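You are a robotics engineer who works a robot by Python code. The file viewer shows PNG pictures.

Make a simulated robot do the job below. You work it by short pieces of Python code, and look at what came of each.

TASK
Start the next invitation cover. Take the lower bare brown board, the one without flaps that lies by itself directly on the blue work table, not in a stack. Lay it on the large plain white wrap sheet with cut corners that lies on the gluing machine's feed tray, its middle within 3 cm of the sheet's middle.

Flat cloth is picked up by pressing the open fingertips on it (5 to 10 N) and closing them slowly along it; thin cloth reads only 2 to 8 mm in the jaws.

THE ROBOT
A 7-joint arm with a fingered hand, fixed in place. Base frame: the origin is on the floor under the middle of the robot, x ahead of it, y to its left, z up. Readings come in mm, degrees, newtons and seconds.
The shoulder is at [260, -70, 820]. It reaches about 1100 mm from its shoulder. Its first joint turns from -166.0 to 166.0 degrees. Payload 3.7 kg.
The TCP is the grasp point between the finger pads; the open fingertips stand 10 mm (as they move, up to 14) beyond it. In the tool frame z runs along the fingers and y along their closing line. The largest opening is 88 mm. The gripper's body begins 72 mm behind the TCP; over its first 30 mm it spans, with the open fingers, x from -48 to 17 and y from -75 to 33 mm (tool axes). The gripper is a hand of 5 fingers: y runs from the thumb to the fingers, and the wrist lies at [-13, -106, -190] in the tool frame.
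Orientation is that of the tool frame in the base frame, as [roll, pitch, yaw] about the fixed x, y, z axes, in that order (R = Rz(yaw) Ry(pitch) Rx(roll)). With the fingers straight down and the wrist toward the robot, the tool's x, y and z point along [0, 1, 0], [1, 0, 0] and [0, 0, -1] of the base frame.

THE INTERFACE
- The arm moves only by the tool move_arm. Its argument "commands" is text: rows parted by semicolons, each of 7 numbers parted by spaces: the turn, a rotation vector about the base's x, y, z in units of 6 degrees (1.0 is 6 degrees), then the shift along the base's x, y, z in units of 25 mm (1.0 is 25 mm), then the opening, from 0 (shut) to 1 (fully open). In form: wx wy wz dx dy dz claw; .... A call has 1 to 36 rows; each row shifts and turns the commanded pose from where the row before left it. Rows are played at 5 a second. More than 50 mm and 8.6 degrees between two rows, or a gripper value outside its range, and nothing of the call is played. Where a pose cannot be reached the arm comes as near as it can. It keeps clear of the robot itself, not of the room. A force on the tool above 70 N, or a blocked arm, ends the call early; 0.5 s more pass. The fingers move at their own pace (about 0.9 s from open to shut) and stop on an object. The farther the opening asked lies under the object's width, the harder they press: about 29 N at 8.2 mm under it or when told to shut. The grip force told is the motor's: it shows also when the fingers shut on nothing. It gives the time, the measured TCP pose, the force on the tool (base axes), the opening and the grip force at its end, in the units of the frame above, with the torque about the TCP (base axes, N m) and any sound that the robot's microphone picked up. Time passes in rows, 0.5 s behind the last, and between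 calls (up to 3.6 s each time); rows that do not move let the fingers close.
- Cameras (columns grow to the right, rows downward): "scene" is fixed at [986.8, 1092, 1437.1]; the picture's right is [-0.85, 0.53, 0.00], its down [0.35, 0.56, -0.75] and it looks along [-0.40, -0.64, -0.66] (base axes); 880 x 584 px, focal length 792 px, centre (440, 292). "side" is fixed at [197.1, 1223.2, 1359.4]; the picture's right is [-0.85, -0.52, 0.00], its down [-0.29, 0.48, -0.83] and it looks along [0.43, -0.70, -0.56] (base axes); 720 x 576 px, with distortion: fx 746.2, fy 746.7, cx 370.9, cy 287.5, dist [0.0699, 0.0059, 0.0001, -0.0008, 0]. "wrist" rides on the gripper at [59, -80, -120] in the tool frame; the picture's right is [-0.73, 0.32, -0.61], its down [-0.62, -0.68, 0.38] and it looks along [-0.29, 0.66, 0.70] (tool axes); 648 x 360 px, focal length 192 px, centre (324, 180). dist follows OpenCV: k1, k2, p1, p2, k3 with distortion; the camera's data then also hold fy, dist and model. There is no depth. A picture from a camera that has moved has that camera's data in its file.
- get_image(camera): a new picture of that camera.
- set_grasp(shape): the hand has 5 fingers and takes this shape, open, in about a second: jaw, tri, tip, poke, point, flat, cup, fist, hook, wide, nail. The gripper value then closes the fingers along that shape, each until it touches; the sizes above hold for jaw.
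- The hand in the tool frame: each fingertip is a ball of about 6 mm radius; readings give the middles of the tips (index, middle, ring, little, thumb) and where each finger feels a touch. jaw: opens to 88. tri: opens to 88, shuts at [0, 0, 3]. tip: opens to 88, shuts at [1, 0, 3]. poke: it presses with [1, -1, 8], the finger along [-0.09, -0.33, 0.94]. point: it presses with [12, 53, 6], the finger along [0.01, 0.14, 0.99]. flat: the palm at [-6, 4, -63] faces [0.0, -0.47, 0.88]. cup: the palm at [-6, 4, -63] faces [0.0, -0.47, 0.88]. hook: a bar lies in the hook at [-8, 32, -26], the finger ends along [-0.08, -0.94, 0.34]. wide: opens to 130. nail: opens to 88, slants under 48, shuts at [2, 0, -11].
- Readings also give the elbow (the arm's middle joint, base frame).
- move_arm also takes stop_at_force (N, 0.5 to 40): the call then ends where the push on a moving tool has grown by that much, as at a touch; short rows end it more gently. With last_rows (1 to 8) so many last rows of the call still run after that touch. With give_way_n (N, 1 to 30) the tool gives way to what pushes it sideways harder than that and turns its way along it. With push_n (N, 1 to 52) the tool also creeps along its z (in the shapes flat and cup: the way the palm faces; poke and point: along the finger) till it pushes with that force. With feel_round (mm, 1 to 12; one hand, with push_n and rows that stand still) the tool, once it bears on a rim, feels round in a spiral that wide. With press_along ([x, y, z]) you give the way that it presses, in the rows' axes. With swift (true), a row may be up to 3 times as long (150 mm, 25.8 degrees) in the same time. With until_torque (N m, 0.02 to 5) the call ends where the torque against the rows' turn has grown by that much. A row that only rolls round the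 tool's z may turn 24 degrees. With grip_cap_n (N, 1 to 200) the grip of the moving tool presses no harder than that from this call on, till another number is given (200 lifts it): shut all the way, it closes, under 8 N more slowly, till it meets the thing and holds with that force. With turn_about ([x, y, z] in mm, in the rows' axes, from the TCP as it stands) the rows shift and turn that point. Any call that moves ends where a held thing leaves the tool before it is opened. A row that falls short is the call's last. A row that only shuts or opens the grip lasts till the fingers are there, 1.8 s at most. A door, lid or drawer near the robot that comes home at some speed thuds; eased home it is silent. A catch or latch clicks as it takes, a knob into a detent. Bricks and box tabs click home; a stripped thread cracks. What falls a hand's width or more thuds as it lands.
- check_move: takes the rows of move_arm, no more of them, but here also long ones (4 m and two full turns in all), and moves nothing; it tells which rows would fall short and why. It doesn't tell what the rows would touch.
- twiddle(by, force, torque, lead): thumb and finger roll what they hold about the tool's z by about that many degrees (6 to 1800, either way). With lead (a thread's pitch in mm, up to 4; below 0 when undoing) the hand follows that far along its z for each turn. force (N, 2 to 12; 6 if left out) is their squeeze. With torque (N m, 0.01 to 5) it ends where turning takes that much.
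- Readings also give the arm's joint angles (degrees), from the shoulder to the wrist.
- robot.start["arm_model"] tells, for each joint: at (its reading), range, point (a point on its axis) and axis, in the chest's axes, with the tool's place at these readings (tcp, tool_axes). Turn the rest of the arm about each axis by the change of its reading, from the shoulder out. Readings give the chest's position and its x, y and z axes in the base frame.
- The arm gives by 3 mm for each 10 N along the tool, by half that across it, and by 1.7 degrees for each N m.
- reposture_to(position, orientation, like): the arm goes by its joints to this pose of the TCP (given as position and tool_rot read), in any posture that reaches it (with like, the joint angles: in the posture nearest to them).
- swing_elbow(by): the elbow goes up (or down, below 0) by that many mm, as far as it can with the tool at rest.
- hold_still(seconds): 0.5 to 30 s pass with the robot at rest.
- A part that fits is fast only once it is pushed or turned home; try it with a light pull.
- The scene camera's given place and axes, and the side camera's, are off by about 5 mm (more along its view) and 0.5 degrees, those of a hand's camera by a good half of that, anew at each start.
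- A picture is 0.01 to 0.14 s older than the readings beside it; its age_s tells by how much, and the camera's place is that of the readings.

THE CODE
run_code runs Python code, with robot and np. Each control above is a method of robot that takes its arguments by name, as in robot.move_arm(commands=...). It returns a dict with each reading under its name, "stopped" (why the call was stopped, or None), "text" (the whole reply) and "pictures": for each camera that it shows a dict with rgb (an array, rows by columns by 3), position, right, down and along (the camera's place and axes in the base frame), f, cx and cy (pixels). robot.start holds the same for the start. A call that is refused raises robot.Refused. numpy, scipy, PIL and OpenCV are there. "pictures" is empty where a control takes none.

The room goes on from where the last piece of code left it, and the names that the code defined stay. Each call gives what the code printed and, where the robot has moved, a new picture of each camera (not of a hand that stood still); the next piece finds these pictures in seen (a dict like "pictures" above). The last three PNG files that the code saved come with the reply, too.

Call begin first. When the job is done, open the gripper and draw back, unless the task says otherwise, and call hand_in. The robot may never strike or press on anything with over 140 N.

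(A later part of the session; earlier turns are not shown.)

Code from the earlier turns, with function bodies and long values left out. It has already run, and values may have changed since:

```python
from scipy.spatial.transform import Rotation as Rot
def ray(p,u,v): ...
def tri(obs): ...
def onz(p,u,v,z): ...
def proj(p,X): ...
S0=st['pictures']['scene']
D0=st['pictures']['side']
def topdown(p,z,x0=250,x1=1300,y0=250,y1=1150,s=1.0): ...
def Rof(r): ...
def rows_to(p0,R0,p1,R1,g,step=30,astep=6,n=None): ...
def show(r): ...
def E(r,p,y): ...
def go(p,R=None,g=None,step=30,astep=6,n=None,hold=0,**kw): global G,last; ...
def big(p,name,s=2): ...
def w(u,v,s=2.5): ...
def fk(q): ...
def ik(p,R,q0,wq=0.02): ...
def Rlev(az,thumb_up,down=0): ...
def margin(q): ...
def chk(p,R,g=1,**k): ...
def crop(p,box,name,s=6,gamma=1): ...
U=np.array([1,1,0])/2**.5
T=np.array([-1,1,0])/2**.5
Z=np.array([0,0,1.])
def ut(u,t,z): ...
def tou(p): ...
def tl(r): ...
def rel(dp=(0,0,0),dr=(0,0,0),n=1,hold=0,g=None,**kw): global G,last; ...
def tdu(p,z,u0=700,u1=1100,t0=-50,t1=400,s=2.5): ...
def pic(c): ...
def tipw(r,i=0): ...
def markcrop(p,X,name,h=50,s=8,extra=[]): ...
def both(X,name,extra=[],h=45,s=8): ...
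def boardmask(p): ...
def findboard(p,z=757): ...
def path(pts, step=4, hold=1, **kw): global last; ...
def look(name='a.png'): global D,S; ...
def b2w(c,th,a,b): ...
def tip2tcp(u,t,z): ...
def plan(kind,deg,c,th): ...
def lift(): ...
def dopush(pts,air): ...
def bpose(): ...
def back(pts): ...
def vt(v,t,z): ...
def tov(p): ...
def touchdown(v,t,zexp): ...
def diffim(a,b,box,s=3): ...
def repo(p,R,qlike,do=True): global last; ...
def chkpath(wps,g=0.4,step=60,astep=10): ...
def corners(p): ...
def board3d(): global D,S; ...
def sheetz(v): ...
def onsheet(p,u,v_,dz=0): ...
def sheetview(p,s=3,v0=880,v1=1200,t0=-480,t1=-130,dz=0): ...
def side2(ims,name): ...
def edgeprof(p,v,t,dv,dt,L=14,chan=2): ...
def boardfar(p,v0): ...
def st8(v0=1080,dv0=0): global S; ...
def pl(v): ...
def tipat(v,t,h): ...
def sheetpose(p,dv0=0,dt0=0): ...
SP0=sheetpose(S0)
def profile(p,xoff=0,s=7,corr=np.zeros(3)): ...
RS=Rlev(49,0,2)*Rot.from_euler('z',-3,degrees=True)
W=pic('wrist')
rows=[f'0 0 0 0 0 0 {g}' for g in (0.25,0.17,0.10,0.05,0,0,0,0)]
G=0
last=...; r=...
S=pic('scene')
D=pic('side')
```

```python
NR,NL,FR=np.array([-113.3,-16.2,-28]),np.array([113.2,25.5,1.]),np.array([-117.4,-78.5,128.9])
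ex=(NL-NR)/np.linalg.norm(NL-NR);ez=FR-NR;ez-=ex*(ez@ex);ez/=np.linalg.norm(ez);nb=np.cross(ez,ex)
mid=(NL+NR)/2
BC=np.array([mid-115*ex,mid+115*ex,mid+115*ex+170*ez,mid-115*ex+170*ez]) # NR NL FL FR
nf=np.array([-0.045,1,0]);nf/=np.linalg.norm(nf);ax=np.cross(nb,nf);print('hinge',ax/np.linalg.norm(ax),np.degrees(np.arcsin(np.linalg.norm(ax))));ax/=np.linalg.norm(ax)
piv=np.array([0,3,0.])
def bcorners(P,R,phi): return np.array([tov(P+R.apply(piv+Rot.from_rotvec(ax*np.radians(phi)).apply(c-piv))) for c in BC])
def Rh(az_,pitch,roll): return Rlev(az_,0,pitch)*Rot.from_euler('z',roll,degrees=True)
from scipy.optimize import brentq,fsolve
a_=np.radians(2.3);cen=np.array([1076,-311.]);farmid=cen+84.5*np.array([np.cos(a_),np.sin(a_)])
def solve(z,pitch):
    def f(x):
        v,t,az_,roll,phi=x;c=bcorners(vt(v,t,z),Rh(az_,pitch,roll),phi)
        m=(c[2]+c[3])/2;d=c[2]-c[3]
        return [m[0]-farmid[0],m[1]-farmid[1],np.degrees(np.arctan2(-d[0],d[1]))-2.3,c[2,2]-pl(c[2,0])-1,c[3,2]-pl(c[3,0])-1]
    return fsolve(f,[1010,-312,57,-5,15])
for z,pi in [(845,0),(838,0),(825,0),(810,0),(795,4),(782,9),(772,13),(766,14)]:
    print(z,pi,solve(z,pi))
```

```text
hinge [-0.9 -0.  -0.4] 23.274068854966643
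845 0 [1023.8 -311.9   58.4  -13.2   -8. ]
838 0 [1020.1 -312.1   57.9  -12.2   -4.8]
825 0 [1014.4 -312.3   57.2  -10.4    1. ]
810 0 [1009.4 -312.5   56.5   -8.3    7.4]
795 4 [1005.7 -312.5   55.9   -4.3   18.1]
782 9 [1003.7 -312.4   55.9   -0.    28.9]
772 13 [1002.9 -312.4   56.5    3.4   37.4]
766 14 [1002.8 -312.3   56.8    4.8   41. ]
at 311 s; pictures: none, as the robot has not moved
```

```python
r=go(vt(950,-302,865),Rh(52,0,-5),step=5,astep=1)
r=go(vt(1013,-312.3,862),Rh(57.2,0,-9),step=6,astep=1,hold=2)
r=go(vt(1014,-312.3,842),Rh(57.2,0,-9),step=4,hold=3);tl(r)
print(bcorners(np.array(last['position']),Rof(last),0))
S=pic('scene');D=pic('side');print(corners(S),corners(D));print(sheetpose(S,14,-7)-SP0)
C=bcorners(np.array(last['position']),Rof(last),0)
print(proj(S,[vt(*c)-3*U+T+5*Z for c in C]),proj(D,[vt(*c)-3*U+T+5*Z for c in C]))
```

```text
{'time': 312.3, 'position': [862.2, 502.1, 862.6], 'tool_rot': [90.0, 5.1, 142.5], 'contact_force': [0.1, 0.2, -1.4], 'ft_torque': [-0.04, 0.01, 0.0], 'width': 6.3, 'grip_force': 28.9, 'stopped': None, 'joint angles': [-65.1, 58.1, -38.5, 96.2, 8.8, -96.0, 28.1], 'elbow': [458.9, 292.0, 1037.5]}
{'time': 315.2, 'position': [912.1, 540.9, 861.4], 'tool_rot': [90.2, 8.8, 147.2], 'contact_force': [0.3, -0.6, -0.7], 'ft_torque': [-0.04, 0.02, -0.01], 'width': 6.3, 'grip_force': 28.9, 'stopped': None, 'joint angles': [-60.8, 64.2, -40.1, 81.5, 5.0, -91.2, 30.2], 'elbow': [494.3, 295.7, 994.1]}
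{'time': 316.9, 'position': [910.6, 543.6, 842.7], 'tool_rot': [89.8, 9.3, 147.1], 'contact_force': [0.9, -0.9, -0.9], 'ft_torque': [-0.01, 0.01, -0.01], 'width': 6.5, 'grip_force': 28.7, 'stopped': None, 'joint angles': [-60.3, 65.9, -39.4, 80.9, 5.6, -92.7, 29.3], 'elbow': [499.2, 300.4, 979.5]}
   mean force: [0.23, -0.06, -0.8]
   fingertips: [[3.9, 8.8, 3.3], [-9.1, 6.2, 1.8], [-23.1, 5.3, -0.2], [-35.8, 5.8, -10.8], [0.4, -0.7, -0.6]]
   touch: [[4.9, 6.1, 2.5], [-8.0, 3.8, -0.2], [-21.4, 0.6, -1.1], [-34.7, 2.9, -12.0], [0.2, 2.8, -0.1]]
   joints allow a turn about the tool's z of: [360.0, -220.0]
[[1005.2 -425.8  844.9]
 [ 996.6 -196.   849.6]
 [1155.2 -188.8  788.8]
 [1163.8 -418.6  784.2]]
[[ 98.5 382.5]
 [324.5 399.5]
 [315.5 453.5]
 [259.5 580.5]
 [ 44.5 559.5]] [[195.5 169.5]
 [218.5 234.5]
 [153.5 271.5]
 [118.5 208.5]]
[ 13.7 -11.1]
[[102.2 382.1]
 [326.2 403.5]
 [288.9 588.8]
 [ 41.5 557.9]] [[194.8 171.3]
 [218.  240.8]
 [ 99.9 301.2]
 [ 95.  221.5]]
at 317 s; pictures: scene, wrist, side
```

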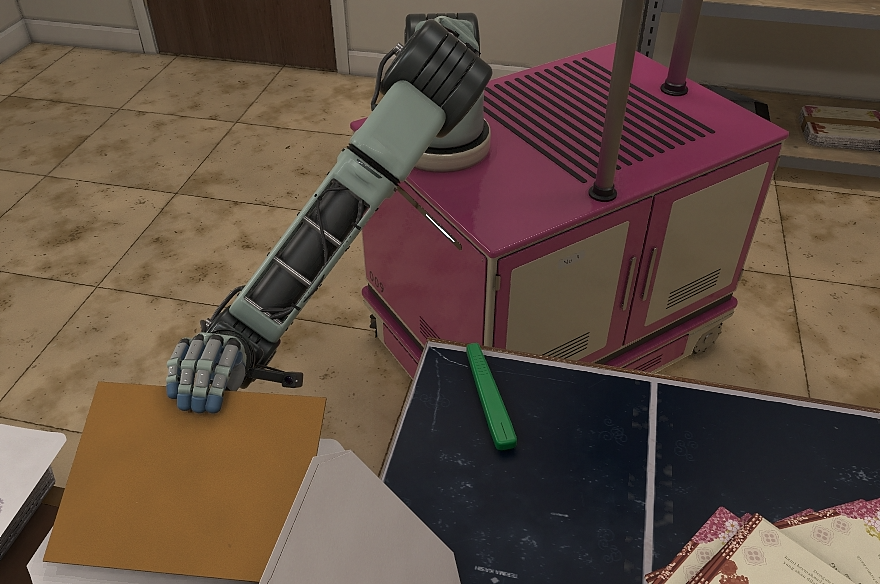

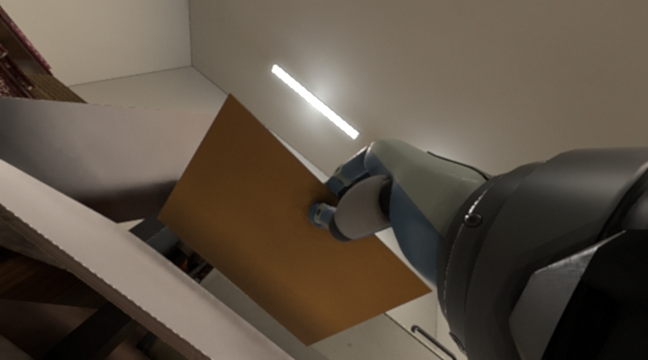

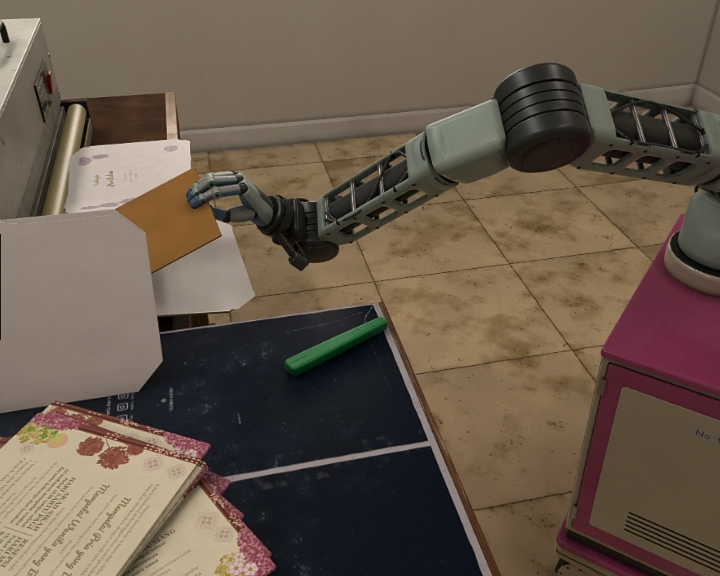

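```python
def seq(wps,step=4,astep=1.2,hold=0,**kw):
    global last
    rows=[];p,R=last['position'],Rof(last)
    for P,RR in wps:
        rows+=rows_to(p,R,P,RR,G,step,astep);p,R=P,RR
    rows+=[f'0 0 0 0 0 0 {G:.4f}']*hold
    r=robot.move_arm(commands=';'.join(rows),**kw);last=r;show(r);tl(r);print('TCP',tov(r['position']));return r
r=seq([(vt(1013,-312.3,825),Rh(57,0,-9)),(vt(1008.5,-312.5,810),Rh(56.5,1,-7)),(vt(1005,-312.5,796),Rh(56,5,-4)),(vt(1003.3,-312.4,785),Rh(56,10,-1))],stop_at_force=3,hold=1)
S=pic('scene');D=pic('side');W=pic('wrist');print(sheetpose(S,14,-7)-SP0)
side2([sheetview(S,2.2),sheetview(D,2.2),],'a.png');crop(W,(100,70,460,360),'b.png',4,0.7)
```

```text
{'time': 321.1, 'position': [907.6, 531.4, 784.9], 'tool_rot': [100.0, 0.9, 146.4], 'contact_force': [-0.1, 0.5, 0.4], 'ft_torque': [0.0, -0.09, -0.04], 'width': 5.6, 'grip_force': 28.9, 'stopped': None, 'joint angles': [-61.1, 65.0, -36.9, 87.0, 4.2, -86.5, 33.8], 'elbow': [495.1, 301.3, 985.0]}
   fingertips: [[5.5, 7.1, 1.6], [-9.3, 6.4, 0.9], [-24.5, 6.7, 0.3], [-35.8, 5.8, -10.8], [-0.1, -2.3, 0.1]]
   touch: [[5.0, 3.8, 1.4], [-10.0, 2.8, 2.3], [-23.5, 3.0, 1.2], -, [0.6, 0.7, 0.0]]
   joints allow a turn about the tool's z of: [320.0, -220.0]
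TCP [1003.3 -315.4  784.9]
[ 12.9 -10.7]
at 321 s; pictures: scene, wrist, side, a.png, b.png
```

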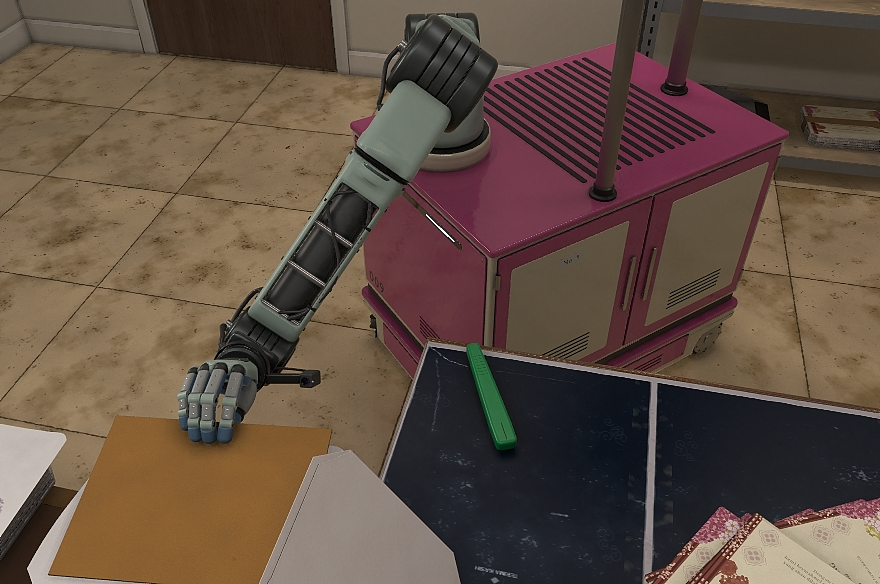

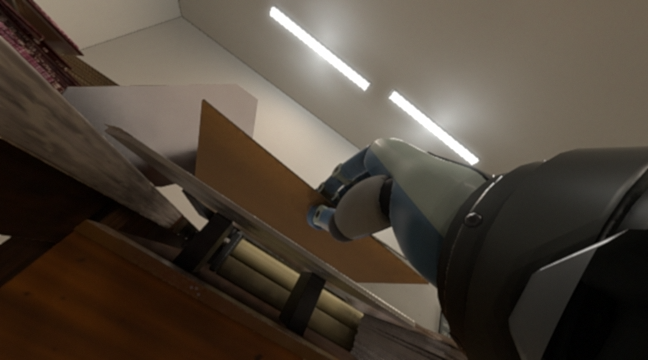

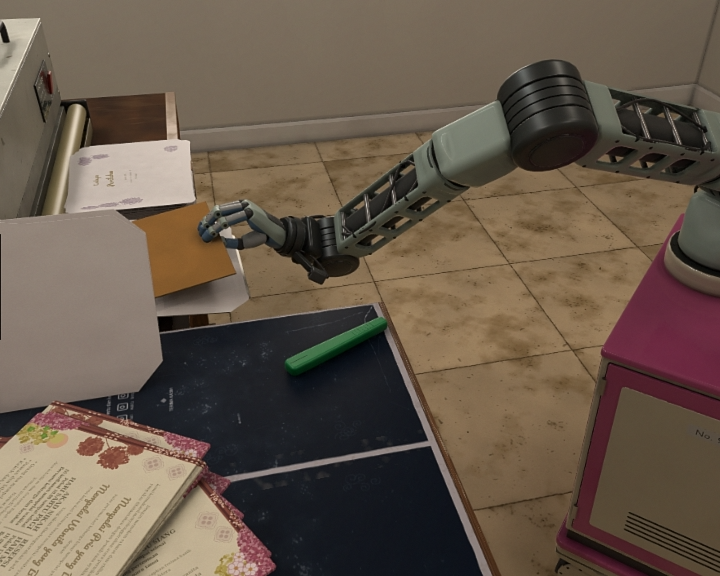

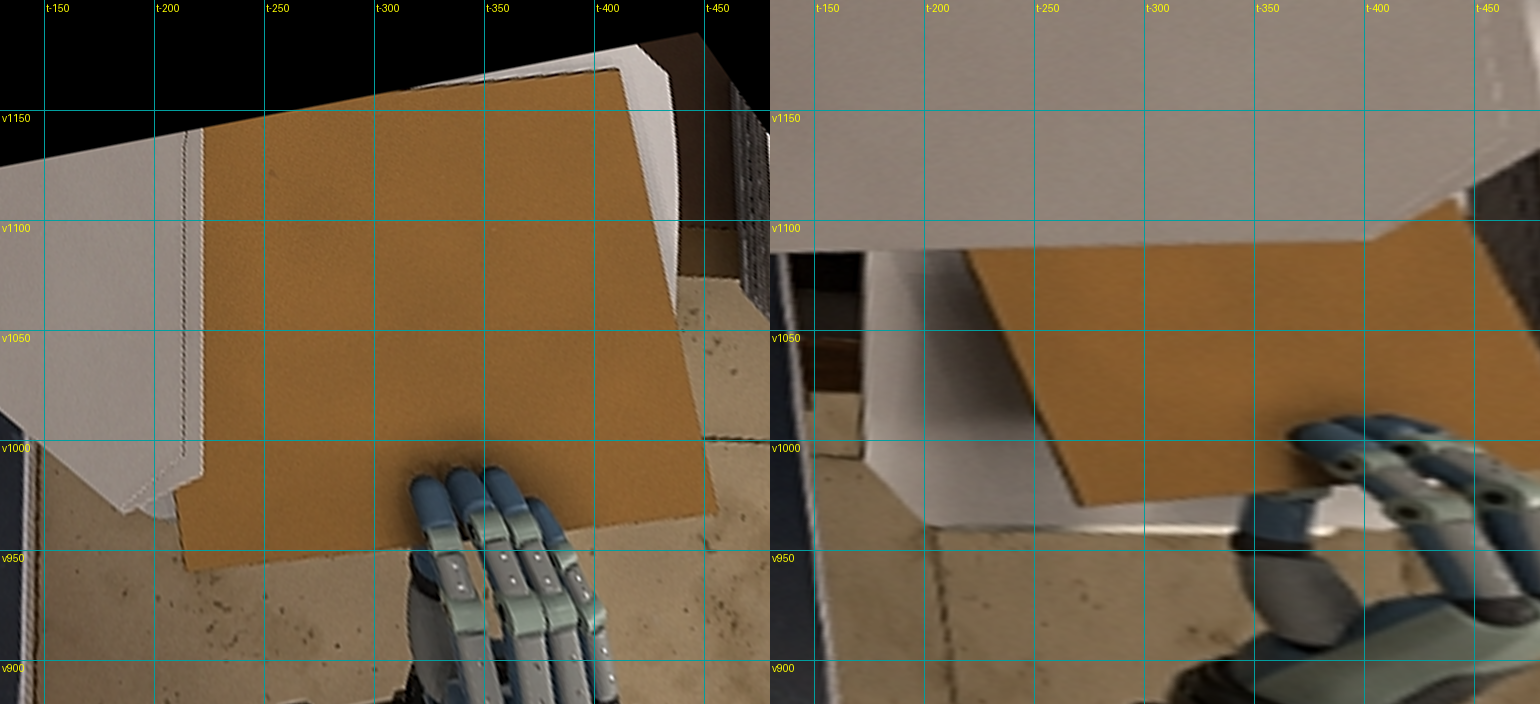

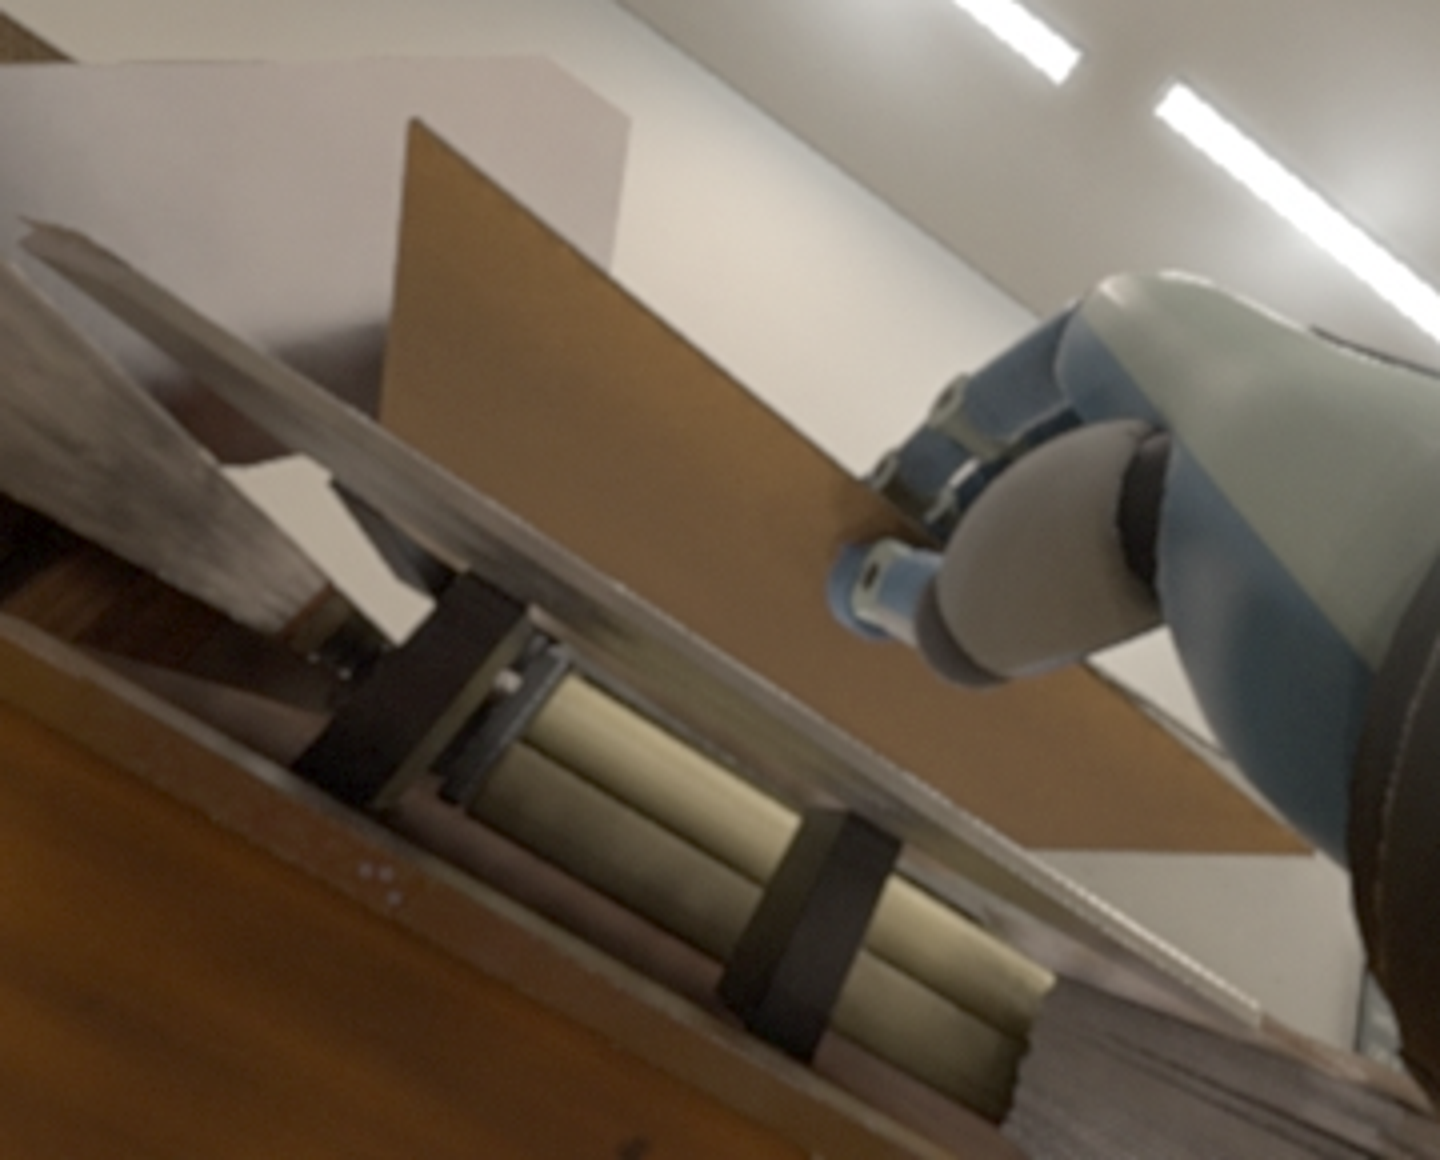

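```python
crop(S,(0,400,200,584),'a.png',6);crop(D,(120,180,300,330),'b.png',7)
for v in range(1060,1165,10): print(v,round(-436+edgeprof(S,v,-436,0,1,L=6),1),end='; ')
print(corners(S),corners(D))
for a,b in [((118,415.5),(205.5,201.5)),((330.5,429.5),(235.5,273.5))]: 
    X,e=tri([(S,*a),(D,*b)]);print(tov(X+3*U-T-5*Z),e)
```

```text
1060 -436.0; 1070 -433.5; 1080 -437.7; 1090 -437.8; 1100 -438.1; 1110 -438.1; 1120 -438.0; 1130 -437.7; 1140 -436.6; 1150 -435.7; 1160 -434.4; [[115.5 417.5]
 [329.5 430.5]
 [325.5 452.5]
 [258.5 583.5]
 [159.5 583.5]
 [ 50.5 572.5]] [[205.5 202.5]
 [233.5 273.5]
 [156.5 296.5]
 [135.5 221.5]]
[ 997.1 -430.1  786.8] [2.3, 2.3]
[ 979.6 -202.5  789.9] [1.0, 1.0]
at 321 s; pictures: a.png, b.png
```

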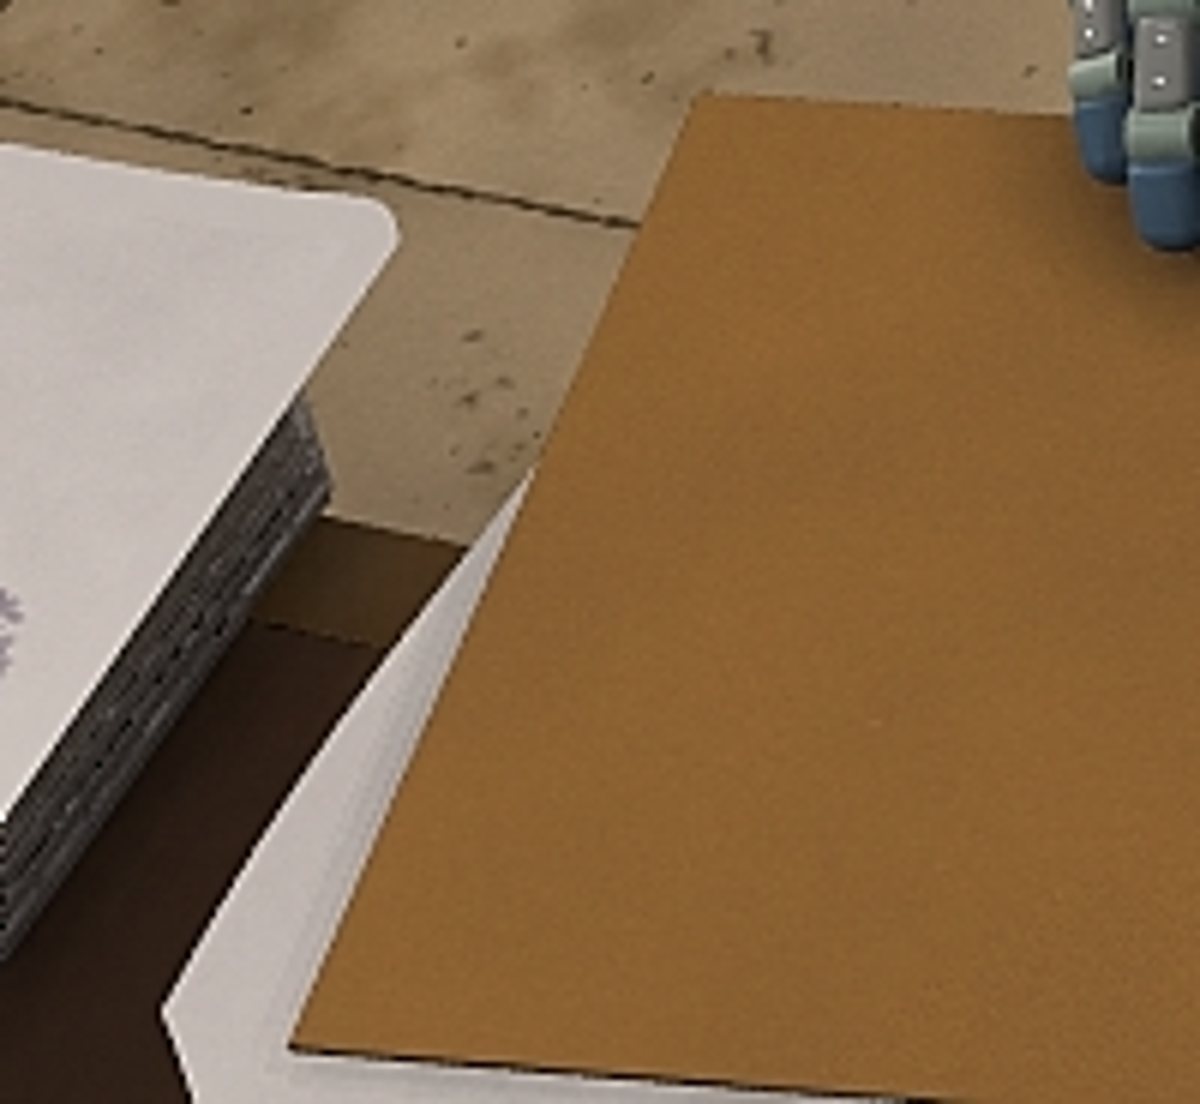

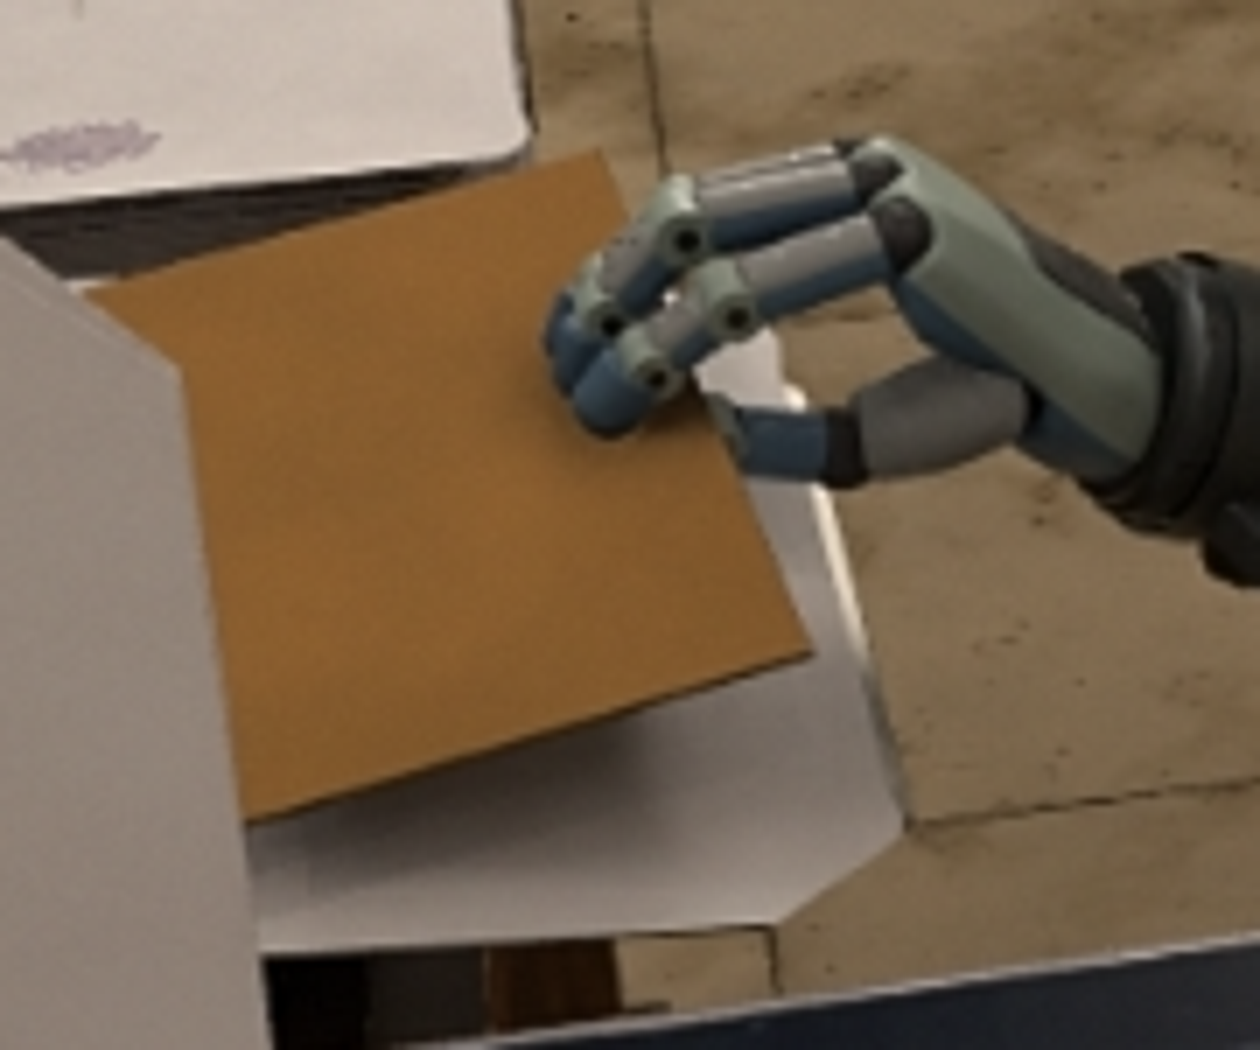

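```python
r=seq([(vt(1002,-309.5,785),Rh(51.8,10,-2))],astep=0.8,hold=2,stop_at_force=3)
S=pic('scene');D=pic('side');W=pic('wrist')
side2([sheetview(S,2.2),sheetview(D,2.2),],'a.png');print(corners(S),corners(D))
```

```text
{'time': 323.1, 'position': [902.5, 534.8, 783.8], 'tool_rot': [99.8, 2.0, 142.2], 'contact_force': [0.4, 0.1, 0.0], 'ft_torque': [0.07, -0.02, 0.0], 'width': 5.5, 'grip_force': 28.9, 'stopped': None, 'joint angles': [-62.7, 64.4, -36.5, 88.5, 7.9, -85.1, 29.6], 'elbow': [482.9, 306.5, 990.1]}
   mean force: [-0.05, -0.07, -0.06]
   fingertips: [[5.5, 7.1, 1.6], [-10.1, 6.5, 2.3], [-24.5, 6.7, 0.3], [-35.8, 5.8, -10.8], [-0.1, -2.3, 0.1]]
   touch: [[4.4, 3.6, 2.0], [-9.9, 2.9, 1.8], [-24.1, 2.8, 0.9], -, [0.2, 1.7, 0.4]]
   joints allow a turn about the tool's z of: [320.0, -220.0]
TCP [1002.4 -309.3  783.8]
[[125.5 410.5]
 [334.5 435.5]
 [258.5 583.5]
 [179.5 583.5]
 [ 51.5 563.5]] [[211.5 203.5]
 [231.5 275.5]
 [156.5 297.5]
 [135.5 221.5]]
at 323 s; pictures: scene, wrist, side, a.png
```

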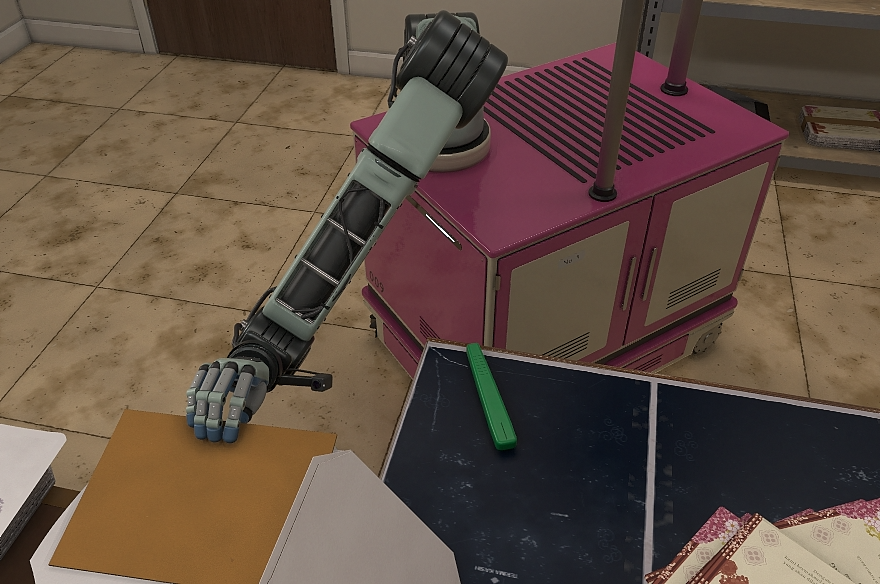

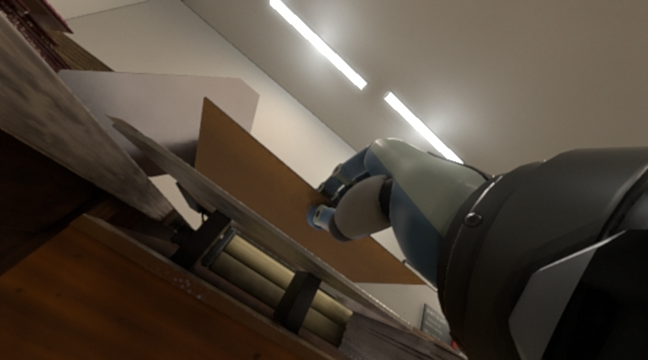

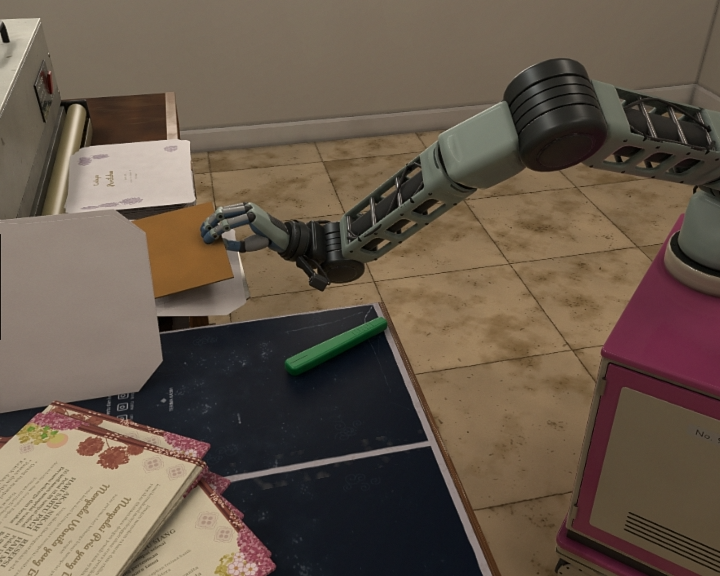

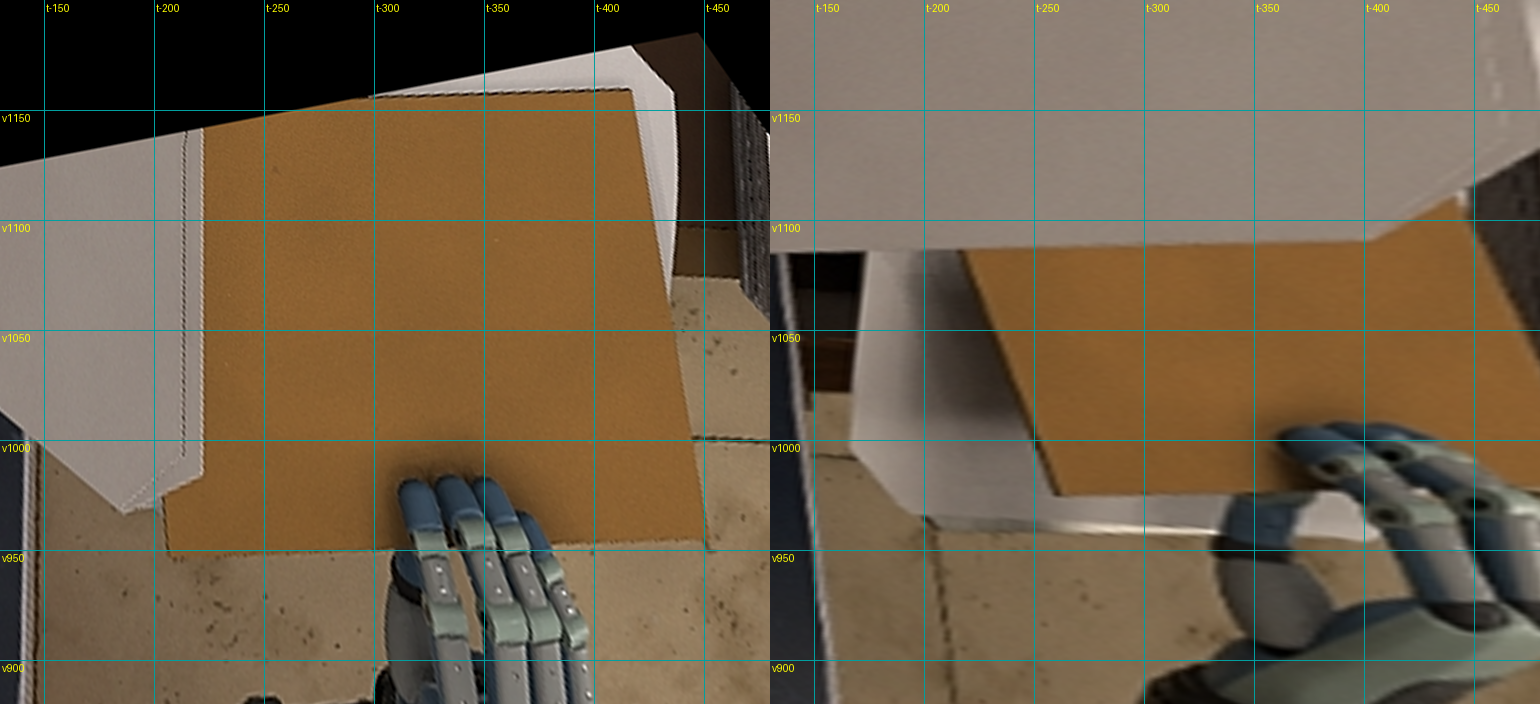

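```python
rows=[f'0 0 0 0 0 0 {g}' for g in (0.05,0.09,0.13,0.13,0.13)]
r=robot.move_arm(commands=';'.join(rows));last=r;G=0.13;show(r);tl(r)
r=seq([(vt(1003.5,-309,777),Rh(52.5,16,0))],step=1.5,astep=1,hold=2,stop_at_force=2)
S=pic('scene');D=pic('side');W=pic('wrist')
side2([sheetview(S,2.2),sheetview(D,2.2),],'a.png');print(corners(S),corners(D));crop(W,(100,70,460,360),'b.png',4,0.7)
```

```text
{'time': 324.5, 'position': [902.4, 534.9, 783.9], 'tool_rot': [100.0, 2.0, 142.3], 'contact_force': [-0.1, 0.1, -0.9], 'ft_torque': [-0.01, -0.01, 0.02], 'width': 11.3, 'grip_force': 0.1, 'stopped': None, 'joint angles': [-62.7, 64.3, -36.5, 88.6, 7.8, -85.0, 29.6], 'elbow': [481.9, 306.2, 992.0]}
   mean force: [0.17, 0.05, -0.33]
   fingertips: [[4.7, 8.3, 3.4], [-10.1, 8.7, 2.3], [-23.9, 9.6, 1.0], [-36.6, 8.8, -11.3], [-0.5, -5.2, 0.8]]
   touch: [[5.5, 3.0, 3.1], -, -, -, [0.1, 1.0, 0.3]]
   joints allow a turn about the tool's z of: [320.0, -220.0]
{'time': 326.8, 'position': [901.7, 534.8, 778.1], 'tool_rot': [106.1, -0.3, 142.5], 'contact_force': [-0.6, 0.4, 0.0], 'ft_torque': [0.02, -0.04, -0.02], 'width': 11.7, 'grip_force': 0.0, 'stopped': None, 'joint angles': [-63.0, 62.4, -36.3, 90.1, 4.6, -79.3, 31.7], 'elbow': [475.4, 301.4, 1005.3]}
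   mean force: [0.12, -0.04, -0.33]
   fingertips: [[4.2, 8.0, 2.1], [-10.1, 8.7, 2.3], [-23.9, 9.6, 1.0], [-36.6, 8.8, -11.3], [1.1, -3.9, -1.0]]
   touch: [[5.3, 4.0, 2.9], [-9.4, 5.0, 2.9], -, -, [0.4, 1.5, -1.8]]
   joints allow a turn about the tool's z of: [360.0, -240.0]
TCP [1001.9 -308.7  778.1]
[[127.5 415.5]
 [335.5 440.5]
 [257.5 583.5]
 [168.5 583.5]
 [ 50.5 564.5]] [[211.5 207.5]
 [230.5 282.5]
 [155.5 297.5]
 [136.5 222.5]]
at 327 s; pictures: scene, wrist, side, a.png, b.png
```

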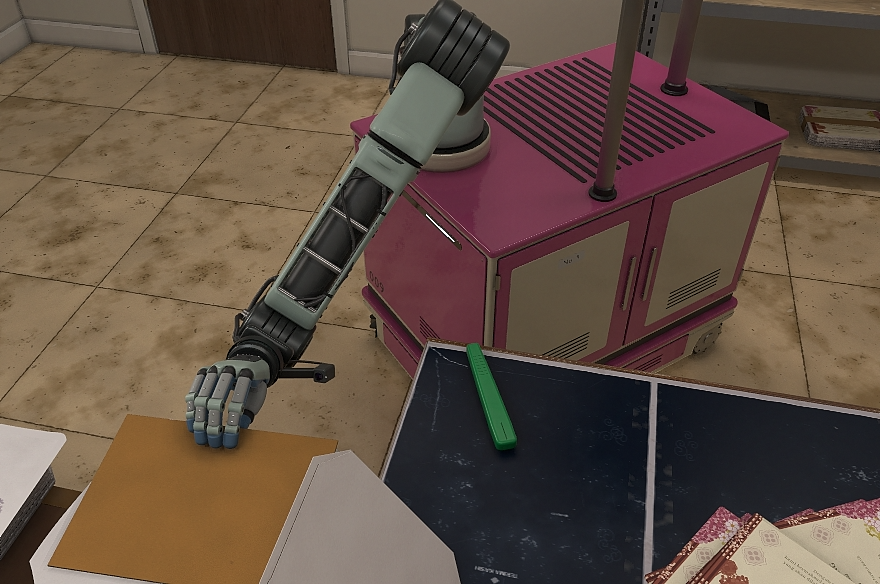

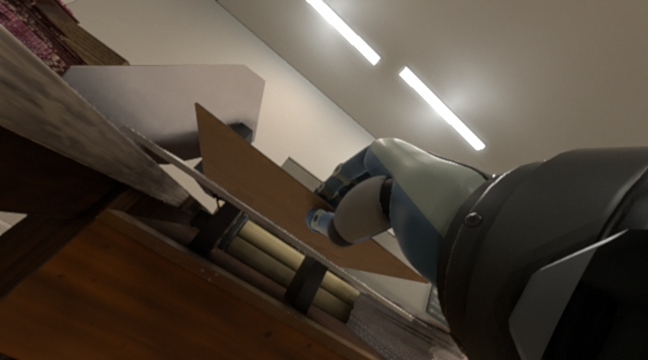

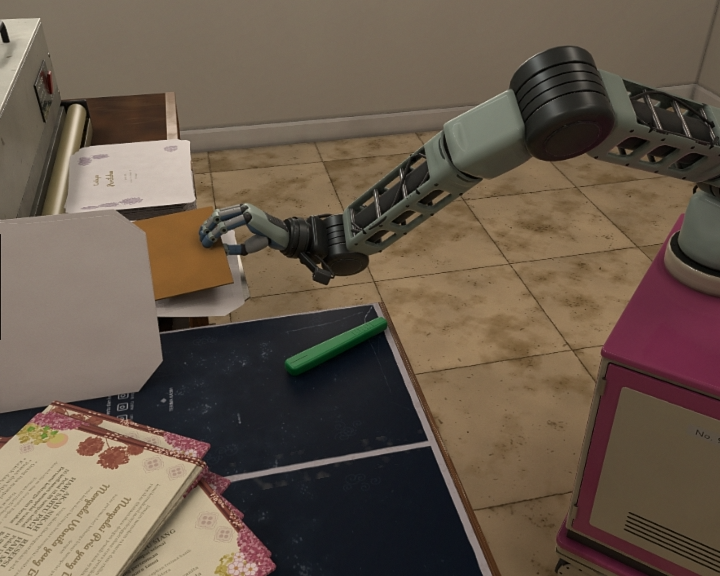

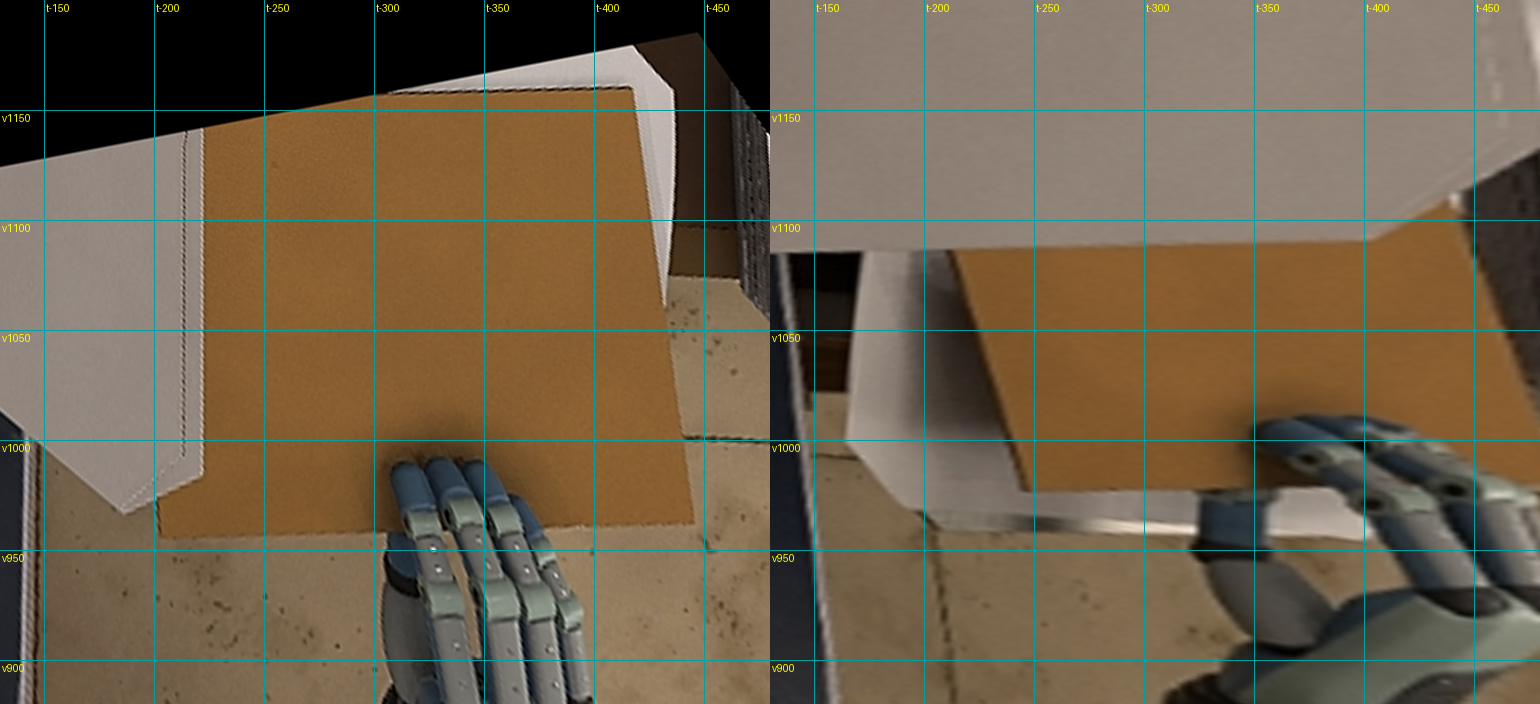

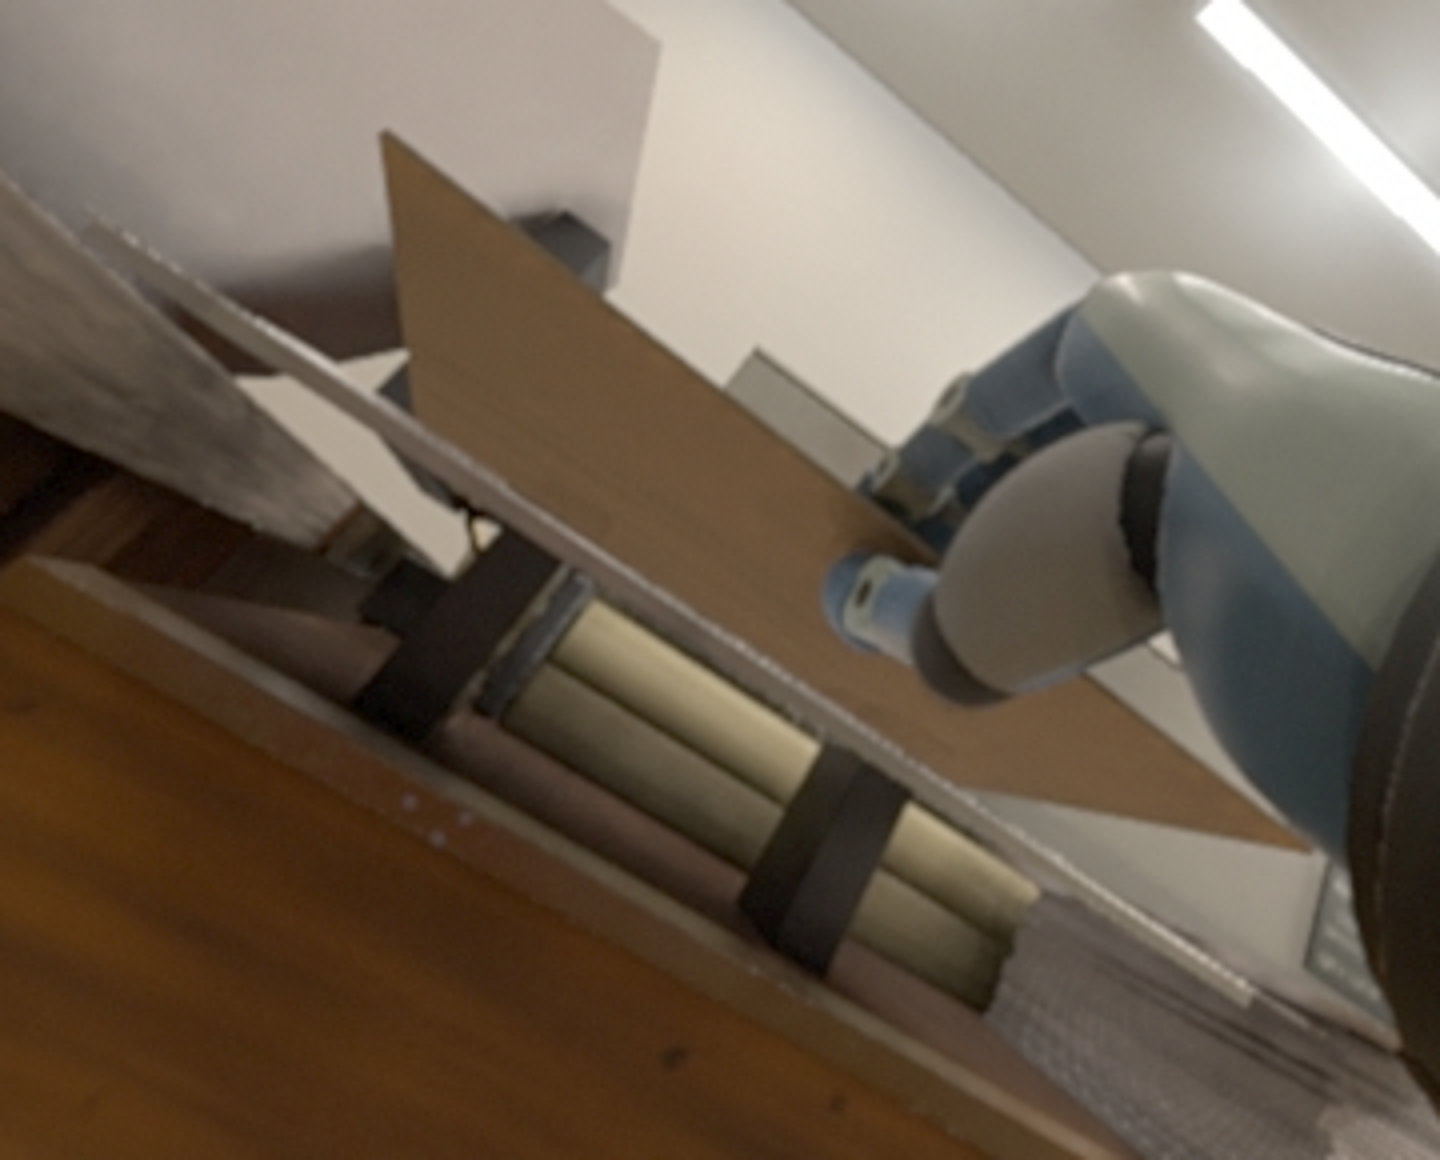

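```python
rows=[f'0 0 0 0 0 0 {g}' for g in (0.17,0.21,0.21,0.21)]
r=robot.move_arm(commands=';'.join(rows));last=r;G=0.21;show(r);tl(r)
S=pic('scene');D=pic('side');W=pic('wrist')
side2([sheetview(S,2.2),sheetview(D,2.2),],'a.png');print(corners(S),corners(D));crop(W,(100,70,460,360),'b.png',4,0.7)
```

```text
{'time': 328.0, 'position': [901.7, 534.9, 778.0], 'tool_rot': [106.1, -0.3, 142.5], 'contact_force': [0.7, 0.7, 0.1], 'ft_torque': [0.0, -0.02, 0.02], 'width': 16.2, 'grip_force': 0.0, 'stopped': None, 'joint angles': [-63.0, 62.4, -36.3, 90.1, 4.6, -79.3, 31.7], 'elbow': [475.4, 301.4, 1005.3]}
   mean force: [-0.31, 0.13, -0.07]
   fingertips: [[5.2, 14.7, 3.2], [-10.4, 15.0, 3.5], [-22.9, 14.9, -0.1], [-36.4, 17.1, -9.8], [0.9, -14.8, 2.8]]
   joints allow a turn about the tool's z of: [360.0, -240.0]
[[ 47.5 562.5]
 [129.5 423.5]
 [333.5 450.5]
 [258.5 583.5]
 [157.5 583.5]] [[204.5 214.5]
 [218.5 238.5]
 [230.5 290.5]
 [156.5 300.5]
 [138.5 223.5]]
at 328 s; pictures: scene, wrist, side, a.png, b.png
```

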